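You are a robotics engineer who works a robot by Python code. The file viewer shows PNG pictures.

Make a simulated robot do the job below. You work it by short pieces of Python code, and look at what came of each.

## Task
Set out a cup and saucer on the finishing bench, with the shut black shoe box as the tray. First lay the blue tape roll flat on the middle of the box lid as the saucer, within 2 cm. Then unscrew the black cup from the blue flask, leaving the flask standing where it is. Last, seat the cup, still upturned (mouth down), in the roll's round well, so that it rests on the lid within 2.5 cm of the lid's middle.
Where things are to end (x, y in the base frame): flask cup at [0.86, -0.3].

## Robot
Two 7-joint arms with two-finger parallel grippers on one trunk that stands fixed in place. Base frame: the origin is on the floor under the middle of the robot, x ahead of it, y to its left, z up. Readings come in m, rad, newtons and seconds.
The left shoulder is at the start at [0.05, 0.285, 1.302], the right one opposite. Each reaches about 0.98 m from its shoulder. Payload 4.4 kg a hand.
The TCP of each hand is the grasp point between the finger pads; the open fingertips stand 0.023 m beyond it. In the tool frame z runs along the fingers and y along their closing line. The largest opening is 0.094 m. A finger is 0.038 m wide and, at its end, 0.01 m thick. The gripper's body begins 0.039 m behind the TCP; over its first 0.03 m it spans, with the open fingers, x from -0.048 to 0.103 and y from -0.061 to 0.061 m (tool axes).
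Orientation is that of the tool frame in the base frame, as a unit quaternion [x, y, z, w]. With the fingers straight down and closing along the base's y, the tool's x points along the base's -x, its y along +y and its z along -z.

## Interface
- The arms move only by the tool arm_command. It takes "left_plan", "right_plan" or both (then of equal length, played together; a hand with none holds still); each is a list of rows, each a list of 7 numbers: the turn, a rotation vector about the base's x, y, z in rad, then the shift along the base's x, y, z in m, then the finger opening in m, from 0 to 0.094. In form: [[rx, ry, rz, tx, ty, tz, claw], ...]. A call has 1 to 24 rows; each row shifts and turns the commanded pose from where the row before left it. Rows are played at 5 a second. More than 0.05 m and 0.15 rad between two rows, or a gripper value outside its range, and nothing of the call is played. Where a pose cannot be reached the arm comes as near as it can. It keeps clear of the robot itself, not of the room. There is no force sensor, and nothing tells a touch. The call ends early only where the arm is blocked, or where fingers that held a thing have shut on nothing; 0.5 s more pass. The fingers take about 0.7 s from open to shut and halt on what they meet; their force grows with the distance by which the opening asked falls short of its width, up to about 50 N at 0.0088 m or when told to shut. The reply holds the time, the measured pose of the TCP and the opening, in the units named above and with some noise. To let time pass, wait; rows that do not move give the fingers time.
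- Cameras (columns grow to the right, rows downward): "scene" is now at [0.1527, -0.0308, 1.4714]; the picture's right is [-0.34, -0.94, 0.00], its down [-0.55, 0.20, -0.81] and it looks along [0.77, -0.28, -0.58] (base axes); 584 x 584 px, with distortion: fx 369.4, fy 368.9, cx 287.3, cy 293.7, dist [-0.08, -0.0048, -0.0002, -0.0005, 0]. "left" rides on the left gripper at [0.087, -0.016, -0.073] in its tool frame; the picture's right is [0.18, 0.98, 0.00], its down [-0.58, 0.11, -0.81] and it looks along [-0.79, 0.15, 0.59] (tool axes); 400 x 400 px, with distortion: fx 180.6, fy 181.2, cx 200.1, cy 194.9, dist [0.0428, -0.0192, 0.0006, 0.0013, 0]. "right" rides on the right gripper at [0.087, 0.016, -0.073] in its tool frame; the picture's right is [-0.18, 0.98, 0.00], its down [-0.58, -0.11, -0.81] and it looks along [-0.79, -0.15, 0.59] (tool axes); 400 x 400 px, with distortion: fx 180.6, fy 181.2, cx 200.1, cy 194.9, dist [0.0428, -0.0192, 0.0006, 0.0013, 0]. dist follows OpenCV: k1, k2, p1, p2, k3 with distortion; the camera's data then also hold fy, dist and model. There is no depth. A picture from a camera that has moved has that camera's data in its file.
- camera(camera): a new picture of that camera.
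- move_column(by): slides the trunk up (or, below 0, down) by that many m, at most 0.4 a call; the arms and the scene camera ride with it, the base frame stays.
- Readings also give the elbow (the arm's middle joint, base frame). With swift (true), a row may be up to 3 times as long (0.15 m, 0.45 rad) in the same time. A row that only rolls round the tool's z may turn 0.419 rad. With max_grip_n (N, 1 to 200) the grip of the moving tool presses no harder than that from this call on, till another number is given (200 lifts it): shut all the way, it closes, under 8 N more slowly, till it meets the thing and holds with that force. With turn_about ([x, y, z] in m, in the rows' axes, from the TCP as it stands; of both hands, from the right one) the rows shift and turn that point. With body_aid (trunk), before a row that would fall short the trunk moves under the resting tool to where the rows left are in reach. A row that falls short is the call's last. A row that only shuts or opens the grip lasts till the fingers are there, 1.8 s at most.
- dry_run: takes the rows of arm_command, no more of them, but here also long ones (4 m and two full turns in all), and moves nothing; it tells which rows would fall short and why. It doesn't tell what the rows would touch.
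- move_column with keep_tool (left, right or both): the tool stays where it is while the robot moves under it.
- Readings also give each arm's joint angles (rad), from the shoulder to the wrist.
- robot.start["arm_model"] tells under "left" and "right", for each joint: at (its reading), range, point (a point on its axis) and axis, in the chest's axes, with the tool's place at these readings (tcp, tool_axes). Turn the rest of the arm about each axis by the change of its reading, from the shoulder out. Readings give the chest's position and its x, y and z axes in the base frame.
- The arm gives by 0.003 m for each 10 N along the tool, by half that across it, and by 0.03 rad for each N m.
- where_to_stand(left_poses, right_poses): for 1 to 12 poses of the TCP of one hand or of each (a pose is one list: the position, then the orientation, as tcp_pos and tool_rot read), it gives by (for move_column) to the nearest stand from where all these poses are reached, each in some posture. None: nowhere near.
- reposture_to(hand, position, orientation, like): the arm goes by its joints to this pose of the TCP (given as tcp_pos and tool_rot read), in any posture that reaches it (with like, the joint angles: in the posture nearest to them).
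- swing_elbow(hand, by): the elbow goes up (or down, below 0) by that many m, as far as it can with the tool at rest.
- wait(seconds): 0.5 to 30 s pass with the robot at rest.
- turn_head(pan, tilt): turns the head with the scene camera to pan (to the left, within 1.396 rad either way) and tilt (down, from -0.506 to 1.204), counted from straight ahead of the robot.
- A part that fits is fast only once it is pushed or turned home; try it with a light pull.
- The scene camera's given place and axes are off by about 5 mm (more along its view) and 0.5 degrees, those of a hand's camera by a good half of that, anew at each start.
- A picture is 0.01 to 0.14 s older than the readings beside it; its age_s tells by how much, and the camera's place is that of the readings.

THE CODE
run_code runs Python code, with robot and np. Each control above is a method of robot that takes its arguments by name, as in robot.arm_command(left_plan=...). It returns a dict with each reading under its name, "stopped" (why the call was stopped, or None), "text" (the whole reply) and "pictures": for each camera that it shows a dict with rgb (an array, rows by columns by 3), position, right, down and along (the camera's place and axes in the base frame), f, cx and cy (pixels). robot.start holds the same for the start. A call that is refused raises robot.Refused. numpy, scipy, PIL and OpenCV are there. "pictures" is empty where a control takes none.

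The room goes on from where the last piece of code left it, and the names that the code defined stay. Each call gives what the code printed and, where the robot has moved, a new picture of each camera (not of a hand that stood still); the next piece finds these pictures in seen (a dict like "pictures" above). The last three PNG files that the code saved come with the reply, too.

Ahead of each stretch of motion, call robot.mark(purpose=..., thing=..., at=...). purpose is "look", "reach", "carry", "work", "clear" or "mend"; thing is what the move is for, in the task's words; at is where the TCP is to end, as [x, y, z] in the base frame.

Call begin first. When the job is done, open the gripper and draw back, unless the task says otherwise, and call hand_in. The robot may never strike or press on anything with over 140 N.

Request:
begin()

```text
The code runs in /workdir/runs/start0.
time: 0.0
left_tcp_pos: [0.5578, -0.0275, 1.3778]
left_tool_rot: [-0.001, 1.0, -0.001, 0.0]
left_gripper_width: 0.094
left_joint angles: [1.887, 0.183, -1.407, 1.447, -1.281, 1.82, -1.815]
left_elbow: [0.4449, 0.3456, 1.4316]
right_tcp_pos: [0.4714, -0.5225, 1.3657]
right_tool_rot: [-0.001, 1.0, 0.001, 0.0]
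right_gripper_width: 0.0939
right_joint angles: [-0.103, 2.093, 0.281, 1.826, -1.03, 1.581, -2.782]
right_elbow: [0.0915, -0.6479, 1.5125]
trunk travel left (down, up): [-0.382, 0.182]
chest position: [0.0001, 0.0002, 1.3021]
chest axes: [[1.0, 0.0, 0.0], [0.0, 1.0, 0.0], [0.0, 0.0, 1.0]]
head pan, tilt: [-0.346, 0.618]
at 0 s; pictures: scene, right, left
```

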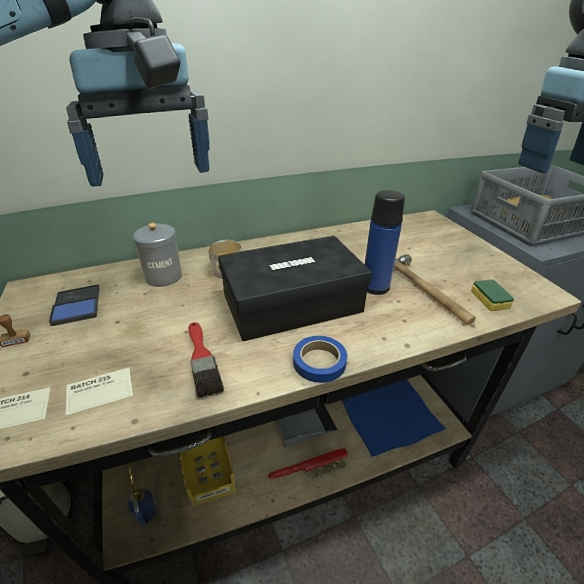

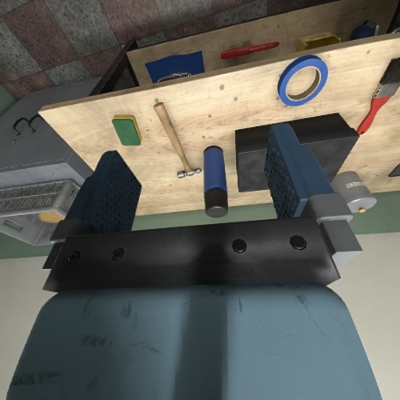

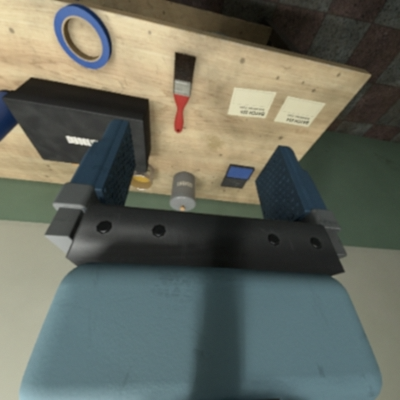

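```python
import cv2, numpy as np
from PIL import Image
s=robot.start
print(s.keys())
for k,v in s.items():
    if k not in('pictures','text'): print(k,v)
for k,p in s['pictures'].items():
    print(k,{a:(b if a!='rgb' else b.shape) for a,b in p.items()})
P0=s['pictures']
def crop(p,box,sc,name):
    im=Image.fromarray(np.asarray(p['rgb']).astype(np.uint8)).crop(box)
    im=im.resize((im.width*sc,im.height*sc),Image.BICUBIC); im.save(name)
crop(P0['scene'],(200,170,440,410),4,'a.png')
crop(P0['right'],(170,30,400,260),4,'b.png')
crop(P0['left'],(0,0,230,230),4,'c.png')
```

```text
dict_keys(['stopped', 'text', 'time', 'left_tcp_pos', 'left_tool_rot', 'left_gripper_width', 'left_joint angles', 'left_elbow', 'right_tcp_pos', 'right_tool_rot', 'right_gripper_width', 'right_joint angles', 'right_elbow', 'trunk travel left (down, up)', 'chest position', 'chest axes', 'head pan, tilt', 'pictures', 'arm_model'])
stopped None
time 0.0
left_tcp_pos [0.5578, -0.0275, 1.3778]
left_tool_rot [-0.001, 1.0, -0.001, 0.0]
left_gripper_width 0.094
left_joint angles [1.887, 0.183, -1.407, 1.447, -1.281, 1.82, -1.815]
left_elbow [0.4449, 0.3456, 1.4316]
right_tcp_pos [0.4714, -0.5225, 1.3657]
right_tool_rot [-0.001, 1.0, 0.001, 0.0]
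right_gripper_width 0.0939
right_joint angles [-0.103, 2.093, 0.281, 1.826, -1.03, 1.581, -2.782]
right_elbow [0.0915, -0.6479, 1.5125]
trunk travel left (down, up) [-0.382, 0.182]
chest position [0.0001, 0.0002, 1.3021]
chest axes [[1.0, 0.0, 0.0], [0.0, 1.0, 0.0], [0.0, 0.0, 1.0]]
head pan, tilt [-0.346, 0.618]
arm_model {'left': {'at': [1.88635, 0.18361, -1.40726, 1.44601, -1.28125, 1.82003, -1.81514], 'range': [[-1.15192, 2.96706], [-0.40143, 2.56563], [-2.56563, 2.56563], [0.03491, 2.51327], [-2.86234, 2.86234], [-2.00713, 2.00713], [-3.00197, 3.00197]], 'point': [[0.05, 0.2094, 0.0], [0.05, 0.285, 0.0], [0.1678, 0.308, 0.0384], [0.445, 0.3423, 0.1324], [0.4934, 0.228, 0.1695], [0.5576, -0.0276, 0.2367], [0.5576, -0.0276, 0.1817]], 'axis': [[0.0, -1.0, 0.0], [-0.3104, 0.0, 0.9506], [-0.9346, -0.1826, -0.3051], [0.3345, -0.16, -0.9287], [-0.2361, 0.9398, -0.2469], [0.9699, 0.2436, -0.0001], [0.0, 0.0003, 1.0]], 'slides': [False, False, False, False, False, False, False], 'tcp': [0.5576, -0.0276, 0.0747], 'tool_axes': [[-1.0, -0.0017, 0.0], [-0.0017, 1.0, -0.0003], [0.0, -0.0003, -1.0]]}, 'right': {'at': [-0.10263, 2.09178, 0.28082, 1.82596, -1.02992, 1.58214, -2.78136], 'range': [[-1.15192, 2.96706], [-0.40143, 2.56563], [-2.56563, 2.56563], [0.03491, 2.51327], [-2.86234, 2.86234], [-2.00713, 2.00713], [-3.00197, 3.00197]], 'point': [[0.05, -0.2094, 0.0], [0.05, -0.285, 0.0], [0.0564, -0.3943, 0.0624], [0.091, -0.6465, 0.2108], [0.2168, -0.6175, 0.2225], [0.4713, -0.5217, 0.2255], [0.4713, -0.5217, 0.1705]], 'axis': [[0.0, -1.0, 0.0], [-0.9947, 0.0, 0.1025], [0.051, -0.8673, 0.4951], [-0.1903, 0.4782, 0.8574], [0.9358, 0.3524, 0.0112], [-0.3524, 0.9359, 0.0002], [-0.0002, 0.0002, -1.0]], 'slides': [False, False, False, False, False, False, False], 'tcp': [0.4713, -0.5216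, 0.0635], 'tool_axes': [[-1.0, 0.0001, 0.0002], [0.0001, 1.0, 0.0002], [-0.0002, 0.0002, -1.0]]}}
scene {'position': array([ 0.1527, -0.0308,  1.4714]), 'right': array([-0.3393, -0.9407,  0.    ]), 'down': array([-0.5452,  0.1967, -0.8149]), 'along': array([ 0.7665, -0.2765, -0.5796]), 'f': 369.4, 'cx': 287.3, 'cy': 293.7, 'fy': 368.9, 'dist': array([-0.08  , -0.0048, -0.0002, -0.0005,  0.    ]), 'model': 'radial', 'age_s': 0.107, 'rgb': (584, 584, 3)}
right {'position': array([ 0.3838, -0.5056,  1.4386]), 'right': array([ 1.844e-01,  9.829e-01, -3.000e-04]), 'down': array([ 0.5816, -0.109 ,  0.8061]), 'along': array([ 0.7922, -0.1488, -0.5918]), 'f': 180.6, 'cx': 200.1, 'cy': 194.9, 'fy': 181.2, 'dist': array([ 0.0428, -0.0192,  0.0006,  0.0013,  0.    ]), 'model': 'radial', 'age_s': 0.103, 'rgb': (400, 400, 3)}
left {'position': array([ 0.4714, -0.0443,  1.4506]), 'right': array([-0.1864,  0.9825,  0.0011]), 'down': array([0.5826, 0.1096, 0.8054]), 'along': array([ 0.7912,  0.1507, -0.5928]), 'f': 180.6, 'cx': 200.1, 'cy': 194.9, 'fy': 181.2, 'dist': array([ 0.0428, -0.0192,  0.0006,  0.0013,  0.    ]), 'model': 'radial', 'age_s': 0.092, 'rgb': (400, 400, 3)}
at 0 s; pictures: a.png, b.png, c.png
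```

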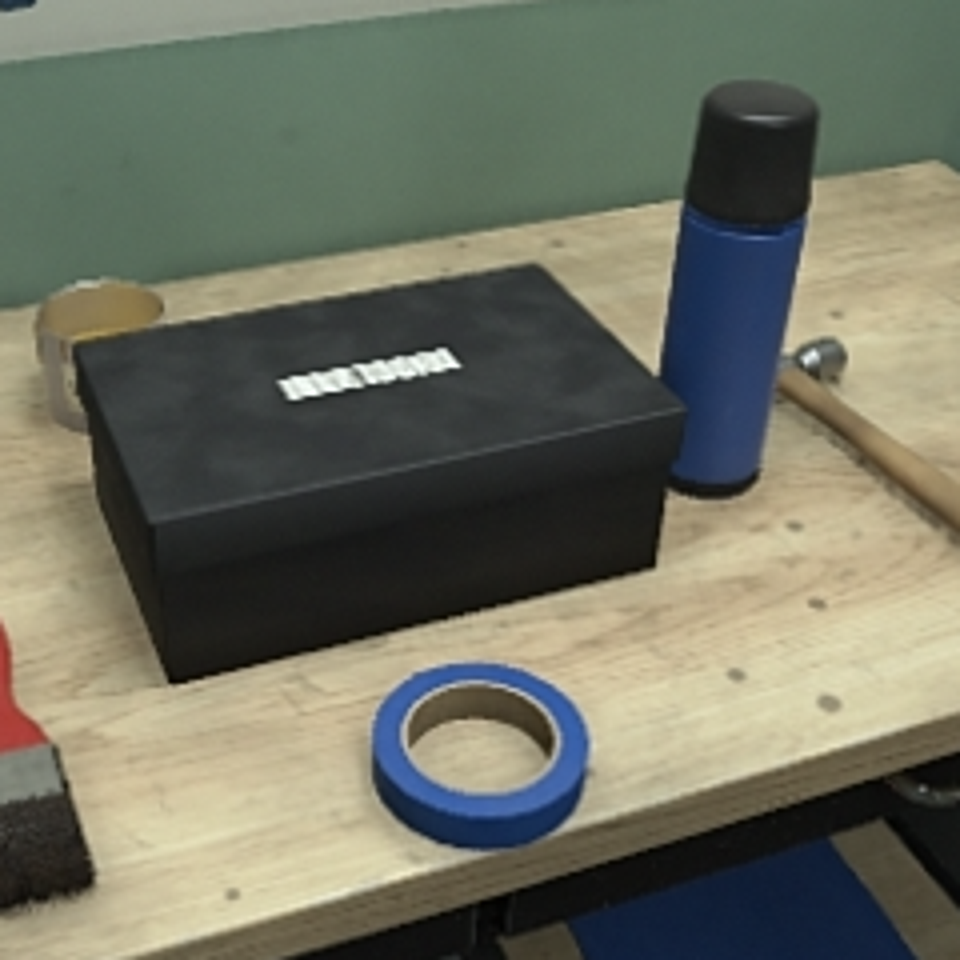

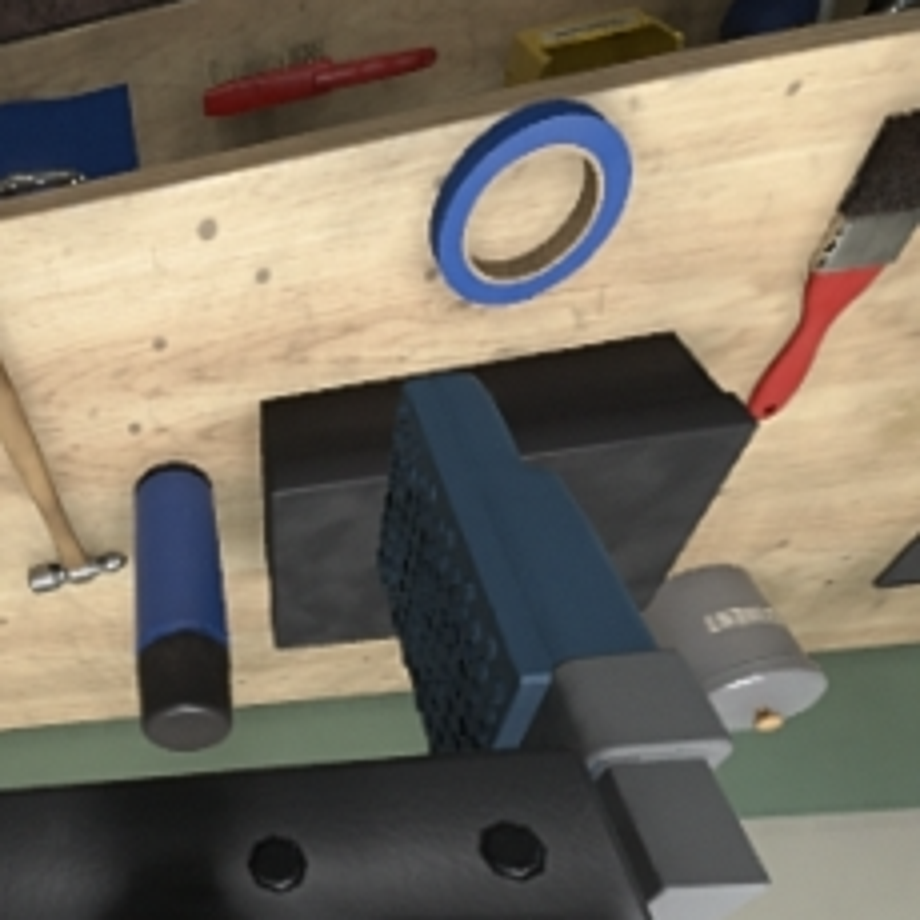

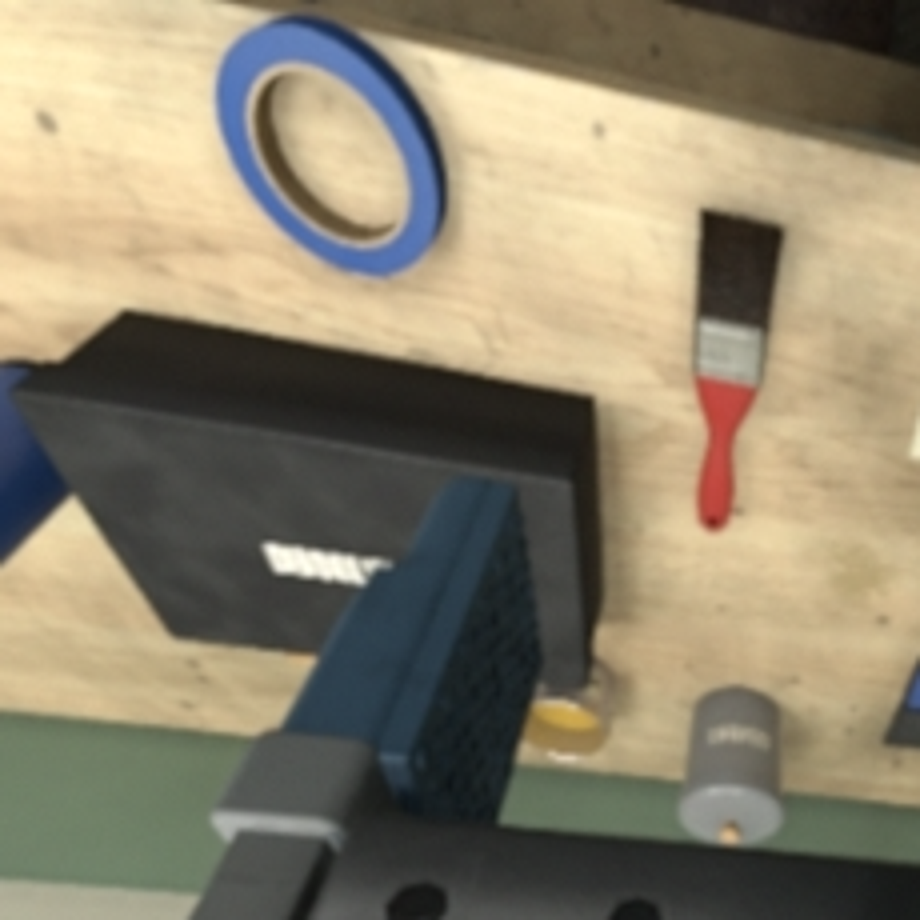

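```python
from scipy.spatial.transform import Rotation as R
from scipy.optimize import least_squares
np.set_printoptions(precision=4,suppress=True)
def K(p): return np.array([[p['f'],0,p['cx']],[0,p['fy'],p['cy']],[0,0,1.]])
def Rc(p): return np.array([p['right'],p['down'],p['along']],float).T
def ray(p,uv):
    n=cv2.undistortPointsIter(np.array([[uv]],float),K(p),np.array(p['dist'],float),None,None,(3,100,1e-9))[0,0]
    d=Rc(p)@np.array([n[0],n[1],1]); return np.array(p['position'],float),d/np.linalg.norm(d)
def proj(p,X):
    X=np.atleast_2d(X); c=(X-p['position'])@Rc(p)
    return cv2.projectPoints(c.astype(float),np.zeros(3),np.zeros(3),K(p),np.array(p['dist'],float))[0][:,0]
def tri(obs):
    A=np.zeros((3,3));b=np.zeros(3)
    rs=[ray(p,uv) for p,uv in obs]
    for o,d in rs:
        M=np.eye(3)-np.outer(d,d);A+=M;b+=M@o
    X=np.linalg.solve(A,b)
    return X,[round(float(np.linalg.norm(np.cross(X-o,d))),4) for o,d in rs]
def onz(p,uv,z):
    o,d=ray(p,uv); return o+d*(z-o[2])/d[2]
def cp(o,sc): return lambda u,v:(o[0]+(u+.5)/sc-.5,o[1]+(v+.5)/sc-.5)
S,Rr,L=P0['scene'],P0['right'],P0['left']
a=cp((200,170),4);b=cp((170,30),4);c=cp((0,0),4)
pts={'lidNL':[(S,a(153,525)),(Rr,b(757,422)),(L,c(572,480))],
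'lidNR':[(S,a(684,407)),(Rr,b(273,492)),(L,c(15,390))],
'lidFR':[(S,a(538,264)),(Rr,b(277,646)),(L,c(172,634))],
'lidFL':[(S,a(73,346)),(L,c(587,688))],
'botNL':[(S,a(172,684)),(Rr,b(673,333)),(L,c(595,398))],
'botNR':[(S,a(655,566)),(Rr,b(261,402)),(L,c(126,311))],
'knot1':[(S,a(829,703)),(Rr,b(207,229))],
'knot2':[(S,a(736,675)),(Rr,b(262,275)),(L,c(46,121))],
'knot3':[(S,a(232,893)),(Rr,b(793,88)),(L,c(599,129))],
'knot4':[(S,a(818,603)),(Rr,b(159,344))],
'cuptop':[(S,a(762,100)),(Rr,b(186,728))],
'rolltop':[(S,a(481,738)),(Rr,b(535,211)),(L,c(329,153))]}
T={}
for k,v in pts.items():
    T[k],e=tri(v); print(k,T[k],e)
crop(S,(350,180,430,300),8,'a.png')
crop(Rr,(190,135,245,225),10,'b.png')
crop(S,(285,325,360,390),12,'c.png')
```

```text
lidNL [ 0.7618 -0.1423  1.0156] [0.0026, 0.0014, 0.0032]
lidNR [ 0.7664 -0.4593  1.014 ] [0.0059, 0.0033, 0.0038]
lidFR [ 0.958  -0.4589  1.0155] [0.0065, 0.0034, 0.0037]
lidFL [ 0.9319 -0.1361  1.0351] [0.0005, 0.0005]
botNL [ 0.7659 -0.1456  0.9002] [0.0025, 0.0014, 0.0017]
botNR [ 0.7681 -0.4563  0.8988] [0.0038, 0.0026, 0.0021]
knot1 [ 0.6253 -0.4895  0.8989] [0.0032, 0.0032]
knot2 [ 0.6644 -0.4524  0.8969] [0.0039, 0.0031, 0.0016]
knot3 [ 0.6118 -0.1367  0.8988] [0.0029, 0.0021, 0.0011]
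knot4 [ 0.7015 -0.5338  0.8997] [0.0035, 0.0035]
cuptop [ 0.8554 -0.5438  1.16  ] [0.004, 0.004]
rolltop [ 0.6438 -0.2815  0.9244] [0.0037, 0.003, 0.0012]
at 0 s; pictures: a.png, b.png, c.png
```

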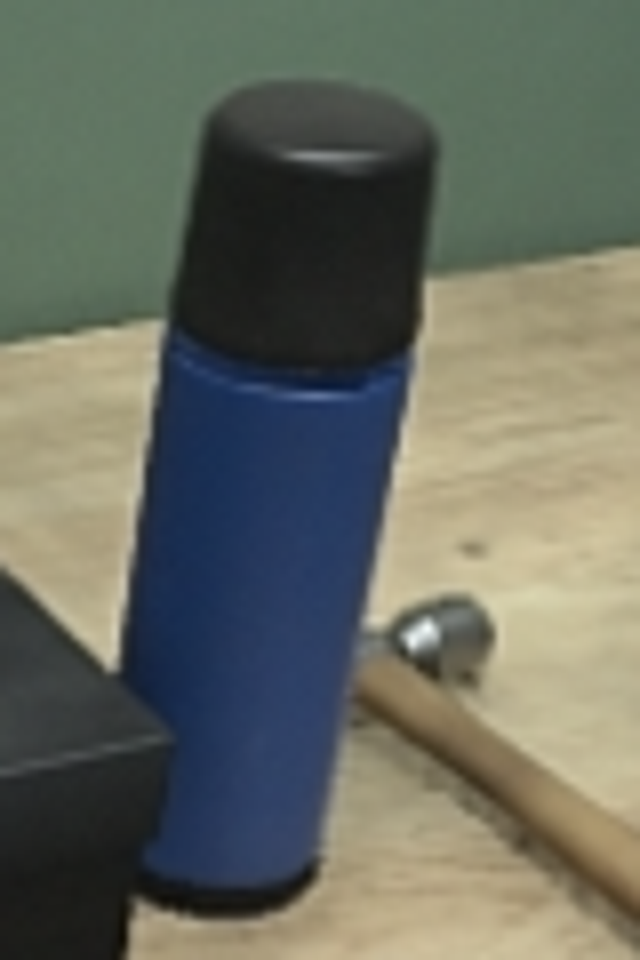

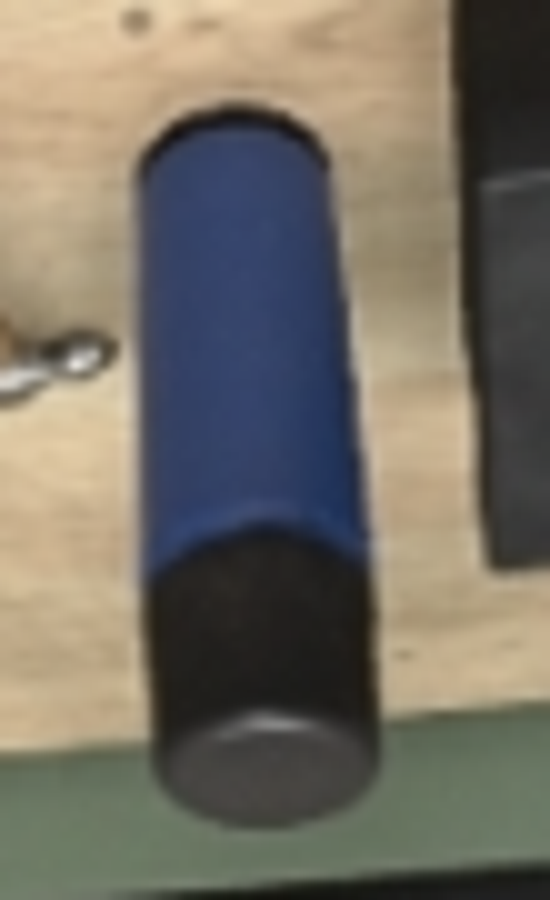

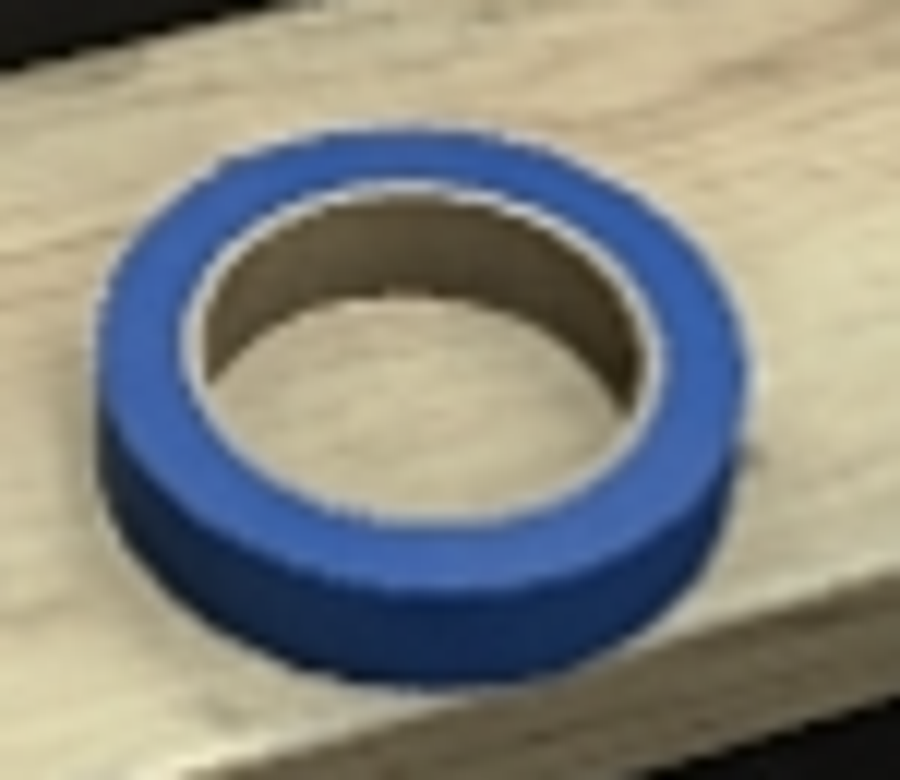

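```python
def adj(p,e):
    q=dict(p); M=Rc(p); M2=M@R.from_rotvec(e[:3]).as_matrix()
    q['position']=np.array(p['position'])+M@e[3:6]; q['right'],q['down'],q['along']=M2.T
    return q
pts2={k:v for k,v in pts.items() if k not in('lidFL',)}
pts2['brush']=[(S,(194.7,324)),(Rr,b(768,411)),(L,c(712,519))]
pts2['knob']=[(S,(152,226)),(Rr,b(768,720)),(L,c(730,832))]
pts2['corner']=[(S,(580,301)),(Rr,(38.5,110))]
names=list(pts2)
X0=np.array([tri(pts2[k])[0] for k in names])
def idx(p): return 0 if p is S else 1 if p is Rr else 2
def res(x):
    E=x[:18].reshape(3,6);X=x[18:].reshape(-1,3);cams=[adj(p,e) for p,e in zip((S,Rr,L),E)]
    r=[]
    for k,Xi in zip(names,X):
        for p,uv in pts2[k]: r+=list((proj(cams[idx(p)],Xi)[0]-uv)/(0.5 if k not in('brush','knob','corner','cuptop','rolltop') else 1.2))
    for e,sg in zip(E,(1,.55,.55)): r+=list(e[:3]/(0.006*sg))+list(e[3:]/(np.array([.004,.004,.007])*sg))
    return np.array(r)
sol=least_squares(res,np.r_[np.zeros(18),X0.ravel()],loss='soft_l1')
E=sol.x[:18].reshape(3,6);print(E,sol.cost)
for k,Xi in zip(names,sol.x[18:].reshape(-1,3)): print(k,Xi)
S2,R2,L2=[adj(p,e) for p,e in zip((S,Rr,L),E)]
print('FL',onz(S2,a(73,346),1.015))
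def circfit(P):
    P=np.array(P)[:,:2];f=least_squares(lambda x:np.linalg.norm(P-x[:2],axis=1)-x[2],[*P.mean(0),.04]);return f.x,np.abs(f.fun).max()
d=cp((285,325),12)
outer=[(97,360),(130,250),(230,160),(400,126),(560,155),(690,250),(747,380),(700,500),(580,572),(440,595),(280,565),(150,480)]
inner=[(205,340),(240,250),(320,205),(410,193),(520,212),(610,275),(645,360),(610,450),(530,503),(440,517),(330,498),(240,435)]
bot=[(100,470),(160,590),(280,665),(440,690),(600,660),(710,560)]
for z in (.92,.925):
  print(z,'outer',circfit([onz(S2,d(*u),z) for u in outer]),'inner',circfit([onz(S2,d(*u),z) for u in inner]))
print('bot',circfit([onz(S2,d(*u),.9) for u in bot]))
```

```text
[[-0.006   0.0024  0.0024  0.0005  0.0013 -0.0001]
 [-0.0002  0.0005 -0.0035  0.0002 -0.0004  0.0018]
 [-0.001  -0.0008  0.0009 -0.0001  0.0008 -0.0018]] 5.848028188018853
lidNL [ 0.7624 -0.1434  1.0114]
lidNR [ 0.7661 -0.461   1.0106]
lidFR [ 0.957  -0.4602  1.0133]
botNL [ 0.7668 -0.1464  0.8949]
botNR [ 0.7683 -0.4586  0.8942]
knot1 [ 0.6257 -0.4915  0.8916]
knot2 [ 0.6641 -0.4545  0.8925]
knot3 [ 0.6119 -0.1373  0.8934]
knot4 [ 0.7022 -0.5362  0.8925]
cuptop [ 0.8519 -0.544   1.1575]
rolltop [ 0.6437 -0.2829  0.92  ]
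brush [ 0.8446 -0.0518  0.9087]
knob [1.1054 0.0011 1.0537]
corner [ 0.5917 -1.0485  0.8959]
FL [ 0.9538 -0.1409  1.015 ]
0.92 outer (array([ 0.6458, -0.2825,  0.0567]), np.float64(0.0012696404723161608)) inner (array([ 0.6457, -0.2829,  0.0391]), np.float64(0.0011812959489431382))
0.925 outer (array([ 0.6413, -0.2802,  0.0562]), np.float64(0.0012581066062480536)) inner (array([ 0.6412, -0.2806,  0.0388]), np.float64(0.0011705646368110473))
bot (array([ 0.6415, -0.2805,  0.0557]), np.float64(0.000637311819675565))
at 0 s; pictures: none, as the robot has not moved
```

```python
e=cp((350,180),8); f=cp((190,135),10)
def axdist(p,uv,cxy):
    o,dd=ray(p,uv); n=dd[:2]/np.linalg.norm(dd[:2]); t=((cxy-o[:2])@n)/np.linalg.norm(dd[:2])
    X=o+dd*t; return float(n[0]*(X[1]-cxy[1])-n[1]*(X[0]-cxy[0])),X[2]
body=[(S2,e(164,345)),(S2,e(412,370)),(S2,e(143,500)),(S2,e(385,520)),(S2,e(122,655)),(S2,e(345,740)),(S2,e(325,840)),(R2,f(139,200)),(R2,f(333,200)),(R2,f(140,400)),(R2,f(355,400)),(R2,f(141,560)),(R2,f(373,550))]
so=least_squares(lambda x:[abs(axdist(p,uv,x[:2])[0])-x[2] for p,uv in body],[.85,-.544,.036]);print(so.x,so.fun)
FC=so.x[:2]
for p,uv in body+[(S2,e(172,305)),(S2,e(418,325)),(S2,e(202,135)),(S2,e(439,155)),(R2,f(145,600)),(R2,f(375,590)),(R2,f(153,760)),(R2,f(381,750))]:
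    print(np.array(axdist(p,uv,FC)))
def circ(c,r,z,n=90):
    t=np.linspace(0,2*np.pi,n);return np.c_[c[0]+r*np.cos(t),c[1]+r*np.sin(t),np.full(n,z)]
def overlay(p,box,sc,curves,name,gamma=1):
    im=Image.fromarray((255*(np.asarray(p['rgb'])/255.)**gamma).astype(np.uint8)).crop(box)
    im=np.array(im.resize((im.width*sc,im.height*sc),Image.BICUBIC))
    for C in curves:
        uv=(proj(p,C)-box[:2]+.5)*sc-.5
        for u in uv:
            if np.all(np.abs(u)<5000): cv2.circle(im,(int(round(u[0])),int(round(u[1]))),1,(255,0,0),-1)
    Image.fromarray(im).save(name)
cs=[circ(FC,.036,.894),circ(FC,.036,1.085),circ(FC,.035,1.095),circ(FC,.030,1.157)]
overlay(S2,(350,180,430,300),8,cs,'a.png',.6);overlay(R2,(190,135,245,225),10,cs,'b.png',.6)
for k,uv in dict(hamhead=(405,260),hamend=(471,321),sponge=(493,293),edgeR=(437,211)).items(): print(k,onz(S2,uv,.905))
```

```text
[ 0.8503 -0.5431  0.0375] [ 0.0005 -0.0001  0.0005  0.0002  0.0004  0.0008  0.0006 -0.0009 -0.001
 -0.0004 -0.0005 -0.0002  0.0001]
[0.0379 1.082 ]
[-0.0373  1.084 ]
[0.0379 1.0279]
[-0.0377  1.0324]
[0.0378 0.9702]
[-0.0383  0.9505]
[-0.0381  0.9104]
[-0.0366  0.9056]
[0.0365 0.9141]
[-0.037   1.0082]
[0.0369 1.0151]
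[-0.0373  1.0783]
[0.0376 1.08  ]
[0.0371 1.0955]
[-0.0367  1.0988]
[0.035  1.1504]
[-0.0338  1.1524]
[-0.0362  1.0944]
[0.0369 1.0958]
[-0.0344  1.1538]
[0.0336 1.1543]
hamhead [ 0.9313 -0.6946  0.905 ]
hamend [ 0.6301 -0.6788  0.905 ]
sponge [ 0.7018 -0.8221  0.905 ]
edgeR [ 1.2083 -1.0381  0.905 ]
at 0 s; pictures: a.png, b.png
```

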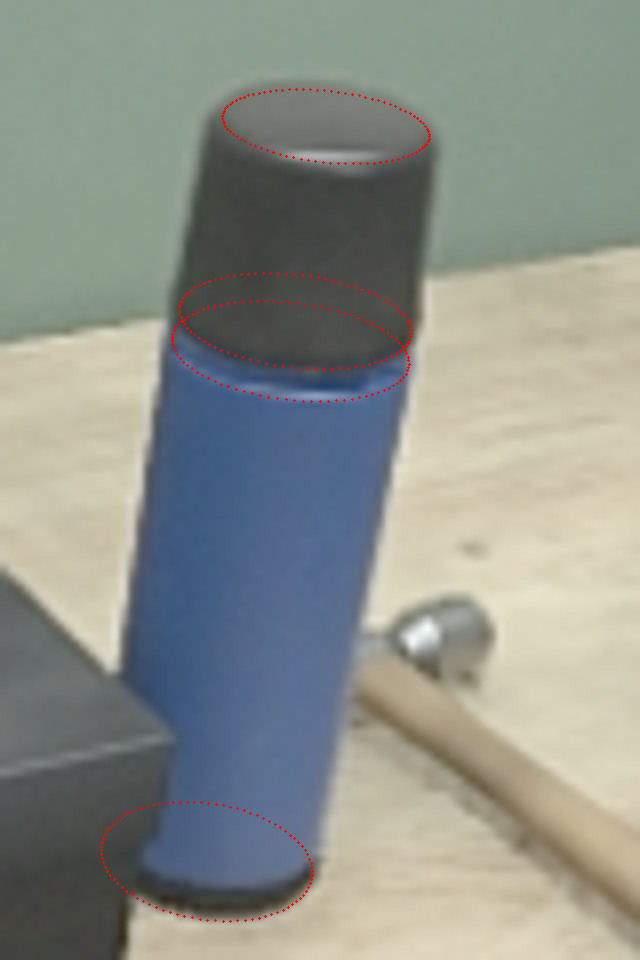

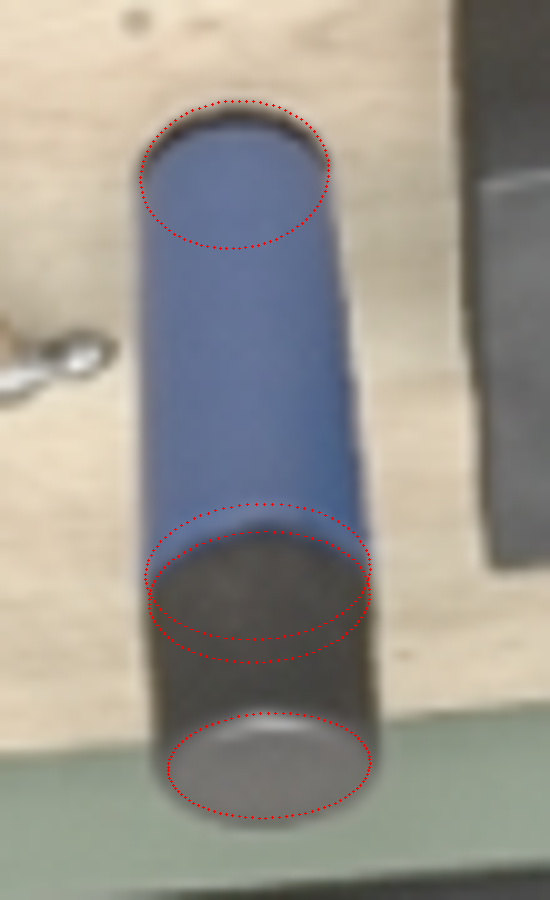

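```python
AM=s['arm_model']
def fk(q,hand='right',cz=1.302):
    m=AM[hand];Rm=np.eye(3);t=np.zeros(3);P=[]
    for i in range(7):
        p=np.array(m['point'][i]);ax=np.array(m['axis'][i]);ax=ax/np.linalg.norm(ax)
        P.append(Rm@p+t+[0,0,cz])
        Ri=R.from_rotvec(ax*(q[i]-m['at'][i])).as_matrix()
        t=t+Rm@(p-Ri@p);Rm=Rm@Ri
    return Rm@np.array(m['tcp'])+t+[0,0,cz],R.from_matrix(Rm@np.array(m['tool_axes']).T),P
def ori(psi,th): return R.from_euler('z',psi,degrees=True)*R.from_euler('y',-th,degrees=True)*R.from_quat([0,1,0,0])
def ik(p,Rt,q0,hand='right',cz=1.302):
    rg=np.array(AM[hand]['range'])
    def r(q):
        x,Rq,_=fk(q,hand,cz);return np.r_[(x-p)*100,(Rq*Rt.inv()).as_rotvec()*20,(q-q0)*.02]
    so=least_squares(r,np.clip(q0,rg[:,0]+.03,rg[:,1]-.03),bounds=(rg[:,0]+.02,rg[:,1]-.02));return so.x,np.linalg.norm(so.fun[:3])/100
print(ori(0,30).as_matrix())
def wts(**k):
    try: print(robot.where_to_stand(**k)['text'])
    except Exception as ex: print('ref',ex)
wts(left_poses=[[.83,-.52,1.07,*ori(-46,90).as_quat()]])
wts(right_poses=[[.85,-.543,1.145,*ori(-18,0).as_quat()]])
for th in(20,30,40):
  for ps in (-88,-78,-68,32,42,52):
    print(th,ps,end=' ');wts(right_poses=[[.85,-.543,1.148,*ori(ps,th).as_quat()]])
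q=np.array([-0.103,2.093,0.281,1.826,2.11,-1.581,.36])
for nm,p,o in [('pre',[.6,-.31,1.06],ori(-60,0)),('roll',[.606,-.305,.925],ori(-60,0)),('lid',[.821,-.324,1.04],ori(-60,0))]+[(ps,[.85,-.543,1.148],ori(ps,30)) for ps in(-78,-48,-18,12,42)]+[('seat',[.86,-.3,1.07],ori(20,30))]:
    q,er=ik(np.array(p),o,q);print(nm,q,round(er,4),fk(q)[2][3])
```

```text
[[-0.866  0.     0.5  ]
 [ 0.     1.     0.   ]
 [-0.5    0.    -0.866]]
by: None
by: None
20 -88 by: None
20 -78 by: None
20 -68 by: None
20 32 by: None
20 42 by: None
20 52 by: None
30 -88 by: None
30 -78 by: None
30 -68 by: None
30 32 by: None
30 42 by: None
30 52 by: None
40 -88 by: None
40 -78 by: None
40 -68 by: 0.0
40 32 by: 0.0
40 42 by: None
40 52 by: None
pre [-1.0228  2.5456  0.5536  1.7509  2.003  -0.8759  1.8062] 0.0 [ 0.3606 -0.512   1.4717]
roll [-1.1319  2.5456  0.4319  1.7791  1.8704 -0.5584  1.8734] 0.0541 [ 0.3766 -0.5138  1.4353]
lid [-1.1319  2.5456  0.6335  1.3762  2.1137 -0.7557  1.5067] 0.0985 [ 0.3775 -0.5109  1.438 ]
-78 [-1.1319  2.5456  0.5901  1.0498  1.7164 -1.0252  1.7004] 0.0538 [ 0.3774 -0.5115  1.4374]
-48 [-1.1319  2.5456  0.547   1.0436  1.784  -0.8222  1.2121] 0.0323 [ 0.3772 -0.5121  1.4368]
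-18 [-1.1319  2.5456  0.479   1.0023  2.1191 -0.6388  0.5033] 0.0176 [ 0.3769 -0.5131  1.4359]
12 [-1.1319  2.5456  0.3951  0.9427  2.7019 -0.6268 -0.4304] 0.0179 [ 0.3764 -0.5143  1.4349]
42 [-1.1319  2.5249  0.4205  0.913   2.8423 -0.7875 -1.0158] 0.0349 [ 0.3722 -0.5212  1.4331]
seat [-1.1319  2.5456  0.6391  1.3948  1.9651 -0.3749  0.2411] 0.0894 [ 0.3775 -0.5108  1.4381]
at 0 s; pictures: scene
```

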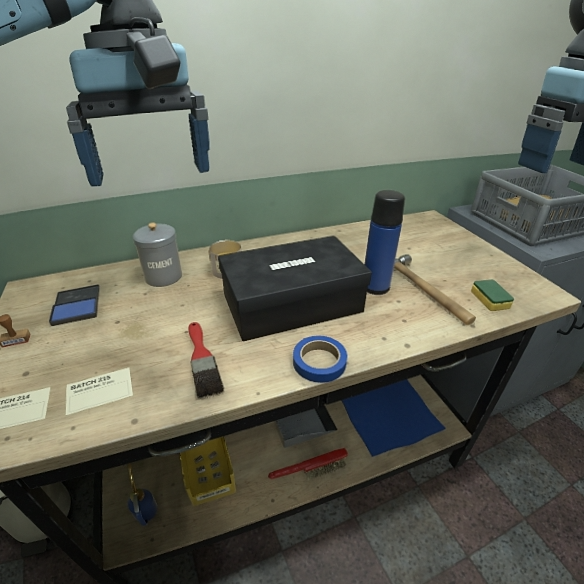

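```python
FP=np.array([.85,-.543,1.148]);SH=np.array([.05,-.285,1.302])
def wd(p,o): return np.linalg.norm((np.array(p)-.162*o.as_matrix()[:,2]-SH)[:2])
for th in(20,30,40,50,60,75):
    ok=[ps for ps in range(-98,63,5) if 'None' not in robot.where_to_stand(right_poses=[[*FP,*ori(ps,th).as_quat()]])['text']]
    print(th,(ok[0],ok[-1],wd(FP,ori(ok[0],th))) if ok else None)
p0=np.array(s['right_tcp_pos']);o0=R.from_quat(s['right_tool_rot'])
def longrows(p,o,wps):
    rows=[]
    for p1,o1,g in wps:
        rows.append([*(o1*o.inv()).as_rotvec(),*(np.array(p1)-p),g]);p=np.array(p1);o=o1
    return [[float(x) for x in r] for r in rows]
w=[([.6,-.31,1.06],ori(-60,0),.05),([.606,-.305,.925],ori(-60,0),.05),([.63,-.305,1.1],ori(-60,0),.05),([.821,-.324,1.1],ori(-60,0),.05),([.821,-.324,1.04],ori(-60,0),.05),([.821,-.324,1.2],ori(-60,0),.05)]+[(FP,ori(ps,40),.09) for ps in(-68,-73,-78,-83,-88,-48,-18,12,42)]
print(robot.dry_run(right_plan=longrows(p0,o0,w))['text'])
```

```text
20 None
30 (-53, 17, np.float64(0.7757254689782705))
40 (-68, 32, np.float64(0.7779297055324647))
50 (-73, 37, np.float64(0.7763211359169877))
60 (-73, 37, np.float64(0.7690173224500111))
75 (-78, 42, np.float64(0.7746072087140168))
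right hand would fall short: row 2, 3, 4, 5, 6, 7, 8, 9, 10, 11, 12, 13, 14, 15 (row 2: joint 1, 2 at its end (1 is at the shoulder); short by 0.073 m and 0.0 rad; another posture of the arm reaches the last pose; with body_aid the robot looks for a place from which the rows are in reach)
at 0 s; pictures: scene
```

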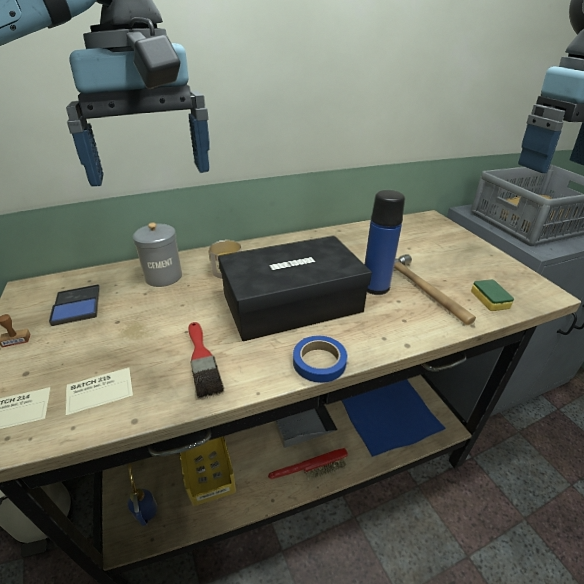

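```python
rg=np.array(AM['right']['range'])
path=[('pre',[.6,-.31,1.08],ori(-60,0)),('roll',[.606,-.305,.925],ori(-60,0)),('lid',[.821,-.324,1.04],ori(-60,0))]+[(ps,FP,ori(ps,40)) for ps in(-78,-48,-18,12,42)]+[('seat',[.86,-.3,1.07],ori(20,40))]
print([round(wd(p,o),3) for _,p,o in path])
for q0 in ([1,.4,.8,1.3,.8,-1.5,0.],[1,.4,-.8,1.3,.8,-1.5,0.],[1,.6,1.2,1.3,1.2,-1.3,0.],[1,.6,1.2,1.3,-1.8,1.3,-2.]):
    q=np.array(q0);print()
    for nm,p,o in path:
        q,er=ik(np.array(p),o,q);print(nm,q,round(er,4),fk(q)[2][3],round(np.minimum(q-rg[:,0],rg[:,1]-q).min(),2))
```

```text
[np.float64(0.551), np.float64(0.556), np.float64(0.772), np.float64(0.794), np.float64(0.752), np.float64(0.736), np.float64(0.752), np.float64(0.793), np.float64(0.714)]

pre [ 0.8368  0.679  -0.6806  1.7591  1.052  -1.9871  1.7607] 0.0 [ 0.3089 -0.539   1.0893] 0.02
roll [ 0.6759  0.6486 -0.7791  1.6134  0.899  -1.7117  1.6795] 0.0 [ 0.2758 -0.5275  1.0432] 0.3
lid [ 1.1978  0.3236 -0.8237  0.745   0.8747 -1.6883  1.2891] 0.0 [ 0.4301 -0.4047  1.1678] 0.32
-78 [ 1.3913  0.4631 -1.0792  0.6086  0.4497 -1.5633  1.4149] 0.0 [ 0.4291 -0.4569  1.2428] 0.44
-48 [ 1.3096  0.6441 -1.058   0.9182  0.5881 -1.3516  1.0535] 0.0 [ 0.3871 -0.5233  1.222 ] 0.66
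-18 [ 1.2556  0.7456 -0.9972  1.0101  0.8474 -1.1205  0.5292] 0.0 [ 0.3575 -0.5576  1.2131] 0.89
12 [ 1.22    0.7477 -0.8631  0.9193  1.2096 -1.0766 -0.1989] 0.0 [ 0.3534 -0.5595  1.2048] 0.88
42 [ 1.2902  0.6417 -0.7449  0.6112  1.4566 -1.3025 -0.9466] 0.0 [ 0.3851 -0.5256  1.2207] 0.58
seat [ 1.0601  0.4741 -0.8021  1.0897  0.907  -1.0682  0.0245] 0.0 [ 0.3885 -0.464   1.1283] 0.88

pre [ 0.8368  0.679  -0.6806  1.7591  1.052  -1.9871  1.7607] 0.0 [ 0.3089 -0.539   1.0893] 0.02
roll [ 0.6759  0.6486 -0.7791  1.6134  0.899  -1.7117  1.6795] 0.0 [ 0.2758 -0.5275  1.0432] 0.3
lid [ 1.1978  0.3236 -0.8237  0.745   0.8747 -1.6883  1.2891] 0.0 [ 0.4301 -0.4047  1.1678] 0.32
-78 [ 1.3913  0.4632 -1.0792  0.6086  0.4497 -1.5633  1.4149] 0.0 [ 0.4291 -0.4569  1.2428] 0.44
-48 [ 1.3096  0.6441 -1.058   0.9182  0.5881 -1.3516  1.0535] 0.0 [ 0.3871 -0.5233  1.222 ] 0.66
-18 [ 1.2556  0.7456 -0.9972  1.0101  0.8474 -1.1205  0.5292] 0.0 [ 0.3575 -0.5576  1.2131] 0.89
12 [ 1.22    0.7477 -0.8631  0.9193  1.2096 -1.0766 -0.1989] 0.0 [ 0.3534 -0.5595  1.2048] 0.88
42 [ 1.2902  0.6417 -0.7449  0.6112  1.4566 -1.3025 -0.9466] 0.0 [ 0.3851 -0.5256  1.2207] 0.58
seat [ 1.0601  0.4741 -0.8021  1.0897  0.907  -1.0682  0.0245] 0.0 [ 0.3885 -0.464   1.1283] 0.88

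pre [ 0.8368  0.679  -0.6806  1.7591  1.052  -1.9871  1.7607] 0.0 [ 0.3089 -0.539   1.0893] 0.02
roll [ 0.6759  0.6486 -0.7791  1.6134  0.899  -1.7117  1.6795] 0.0 [ 0.2758 -0.5275  1.0432] 0.3
lid [ 1.1978  0.3236 -0.8237  0.745   0.8747 -1.6883  1.2891] 0.0 [ 0.4301 -0.4047  1.1678] 0.32
-78 [ 1.3913  0.4631 -1.0792  0.6086  0.4497 -1.5633  1.4149] 0.0 [ 0.4291 -0.4569  1.2428] 0.44
-48 [ 1.3096  0.6441 -1.058   0.9182  0.5881 -1.3516  1.0535] 0.0 [ 0.3871 -0.5233  1.222 ] 0.66
-18 [ 1.2556  0.7456 -0.9972  1.0101  0.8474 -1.1205  0.5292] 0.0 [ 0.3575 -0.5576  1.2131] 0.89
12 [ 1.22    0.7477 -0.8631  0.9193  1.2096 -1.0766 -0.1989] 0.0 [ 0.3534 -0.5595  1.2048] 0.88
42 [ 1.2902  0.6417 -0.7449  0.6112  1.4566 -1.3025 -0.9466] 0.0 [ 0.3851 -0.5256  1.2207] 0.58
seat [ 1.0601  0.4741 -0.8021  1.0897  0.907  -1.0682  0.0245] 0.0 [ 0.3885 -0.464   1.1283] 0.88

pre [ 0.837   0.6792 -0.6809  1.7595 -2.0893  1.9871 -1.3805] 0.0 [ 0.3089 -0.5391  1.0894] 0.02
roll [ 0.6762  0.6488 -0.7795  1.6138 -2.2424  1.7117 -1.4617] 0.0 [ 0.2758 -0.5276  1.0432] 0.3
lid [ 1.1978  0.3237 -0.8241  0.7455 -2.2666  1.6886 -1.8522] 0.0 [ 0.4301 -0.4047  1.1678] 0.32
-78 [ 1.3913  0.4633 -1.0796  0.6091 -2.6917  1.5637 -1.7265] 0.0 [ 0.4291 -0.4569  1.2428] 0.17
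-48 [ 1.3097  0.6442 -1.0584  0.9187 -2.5534  1.3518 -2.0878] 0.0 [ 0.3871 -0.5233  1.2221] 0.31
-18 [ 1.2557  0.7458 -0.9976  1.0105 -2.2942  1.1206 -2.612 ] 0.0 [ 0.3575 -0.5577  1.2132] 0.39
12 [ 1.6613  0.8558 -1.8428  1.0558 -1.5706  0.6967 -2.982 ] 0.0124 [ 0.3392 -0.5895  1.3228] 0.02
42 [ 1.9378  0.8214 -2.4024  1.2411 -1.5707  0.2873 -2.982 ] 0.0412 [ 0.3316 -0.5833  1.3944] 0.02
seat [ 1.7286  0.5134 -2.2113  1.0901 -1.2956  0.4614 -2.9471] 0.0 [ 0.421  -0.4773  1.3489] 0.05
at 0 s; pictures: none, as the robot has not moved
```

```python
qs=np.array(s['right_joint angles'])
pre=np.array([.60,-.308,1.07])
for seed in ([1.1,.8,-1.1,1.75,1.3,-1.8,1.8],[.95,.75,-.9,1.75,1.2,-1.8,1.8]):
    qpre,er=ik(pre,ori(-60,0),np.array(seed));print(qpre,er,fk(qpre)[2][3])
    for t in np.linspace(0,1,11):
        x,o,P=fk(qs+(qpre-qs)*t);print(round(t,1),x,o.as_matrix()[:,2],P[3])
```

```text
[ 1.0796  0.831  -1.0768  1.7556  1.2701 -1.7395  1.8648] 8.828650777672238e-09 [ 0.3156 -0.5834  1.1707]
0.0 [ 0.4715 -0.5214  1.3657] [ 0.0007 -0.0007 -1.    ] [ 0.0911 -0.6462  1.5132]
0.1 [ 0.4968 -0.5101  1.3531] [ 0.2547  0.4111 -0.8753] [ 0.0672 -0.6714  1.467 ]
0.2 [ 0.5302 -0.5098  1.3613] [ 0.514   0.6523 -0.5571] [ 0.0549 -0.6897  1.4158]
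0.3 [ 0.5667 -0.5297  1.3714] [ 0.7323  0.6538 -0.1905] [ 0.0548 -0.701   1.3628]
0.4 [ 0.6035 -0.5625  1.3621] [0.8881 0.4556 0.0609] [ 0.0672 -0.705   1.311 ]
0.5 [ 0.6391 -0.5881  1.3219] [0.9786 0.1825 0.0956] [ 0.0913 -0.7017  1.2636]
0.6 [ 0.6692 -0.5852  1.2552] [ 0.9961 -0.0257 -0.085 ] [ 0.1255 -0.6911  1.2234]
0.7 [ 0.6861 -0.5433  1.1793] [ 0.9156 -0.0915 -0.3916] [ 0.1678 -0.6735  1.1926]
0.8 [ 0.6807 -0.4692  1.1147] [ 0.7095 -0.0379 -0.7036] [ 0.2156 -0.6494  1.173 ]
0.9 [ 0.6497 -0.3831  1.0763] [ 0.3832  0.0316 -0.9231] [ 0.2659 -0.6191  1.1657]
1.0 [ 0.6   -0.308  1.07 ] [-0. -0. -1.] [ 0.3156 -0.5834  1.1707]
[ 0.9617  0.7774 -0.9058  1.7555  1.182  -1.8359  1.8293] 4.568386659375294e-09 [ 0.3116 -0.5684  1.1345]
0.0 [ 0.4715 -0.5214  1.3657] [ 0.0007 -0.0007 -1.    ] [ 0.0911 -0.6462  1.5132]
0.1 [ 0.4999 -0.5084  1.3538] [ 0.2668  0.4115 -0.8715] [ 0.0691 -0.6721  1.465 ]
0.2 [ 0.5349 -0.5078  1.364 ] [ 0.5316  0.6488 -0.5446] [ 0.0579 -0.6908  1.412 ]
0.3 [ 0.5716 -0.5292  1.3762] [ 0.7496  0.64   -0.1689] [ 0.0583 -0.7018  1.357 ]
0.4 [ 0.6072 -0.5652  1.3681] [0.9006 0.4257 0.0877] [ 0.0703 -0.705   1.303 ]
0.5 [ 0.6406 -0.595   1.3276] [0.9835 0.1344 0.1207] [ 0.0934 -0.7003  1.2528]
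0.6 [ 0.6686 -0.5958  1.259 ] [ 0.9938 -0.0878 -0.0681] [ 0.1263 -0.6879  1.209 ]
0.7 [ 0.6842 -0.5557  1.1803] [ 0.9093 -0.1565 -0.3856] [ 0.1671 -0.668   1.1739]
0.8 [ 0.6788 -0.4802  1.1135] [ 0.7035 -0.0907 -0.7049] [ 0.2134 -0.6411  1.1492]
0.9 [ 0.6486 -0.3897  1.0748] [ 0.3799  0.0038 -0.925 ] [ 0.2625 -0.6076  1.136 ]
1.0 [ 0.6   -0.308  1.07 ] [ 0.  0. -1.] [ 0.3116 -0.5684  1.1345]
at 0 s; pictures: none, as the robot has not moved
```

```python
qpre=[1.08,.831,-1.077,1.756,1.27,-1.74,1.865]
ROLL=np.array([.6445,-.282]);oR=ori(-60,0);yR=oR.as_matrix()[:,1]
pre=np.r_[ROLL-.0445*yR[:2],1.05]
robot.mark(purpose='reach',thing='blue tape roll',at=[float(pre[0]),float(pre[1]),.923])
r=robot.reposture_to(hand='right',position=pre.tolist(),orientation=oR.as_quat().tolist(),like=qpre)
print(r['text'])
```

```text
time: 5.7
left_tcp_pos: [0.5578, -0.0276, 1.3778]
left_tool_rot: [-0.001, 1.0, -0.001, 0.0]
left_gripper_width: 0.094
left_joint angles: [1.887, 0.183, -1.407, 1.447, -1.281, 1.82, -1.815]
left_elbow: [0.4449, 0.3456, 1.4316]
right_tcp_pos: [0.6051, -0.3045, 1.0504]
right_tool_rot: [0.498, 0.867, -0.001, -0.001]
right_gripper_width: 0.0939
right_joint angles: [1.035, 0.805, -1.058, 1.724, 1.229, -1.731, 1.845]
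right_elbow: [0.3157, -0.5738, 1.1558]
trunk travel left (down, up): [-0.382, 0.182]
chest position: [0.0001, 0.0002, 1.302]
chest axes: [[1.0, 0.0, 0.0], [0.0, 1.0, 0.0], [0.0, 0.0, 1.0]]
head pan, tilt: [-0.346, 0.618]
at 6 s; pictures: scene, right
```

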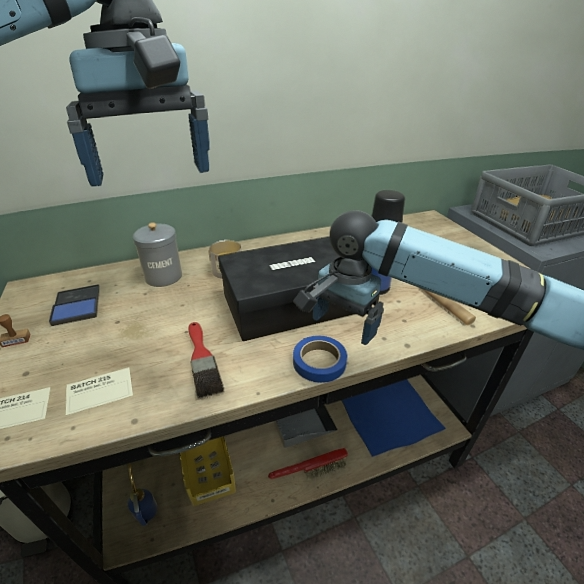

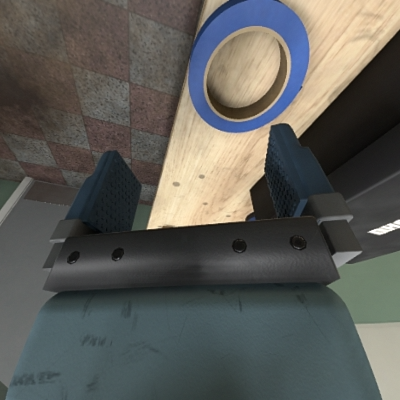

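```python
H1=seen['right'];H1a=adj(H1,E[1])
cs=[circ(ROLL,.056,.92),circ(ROLL,.0385,.92),circ(ROLL,.0385,.895)]
overlay(H1a,(170,0,330,150),6,cs,'a.png')
crop(H1,(140,140,300,240),6,'b.png')
```

```text
at 6 s; pictures: a.png, b.png
```

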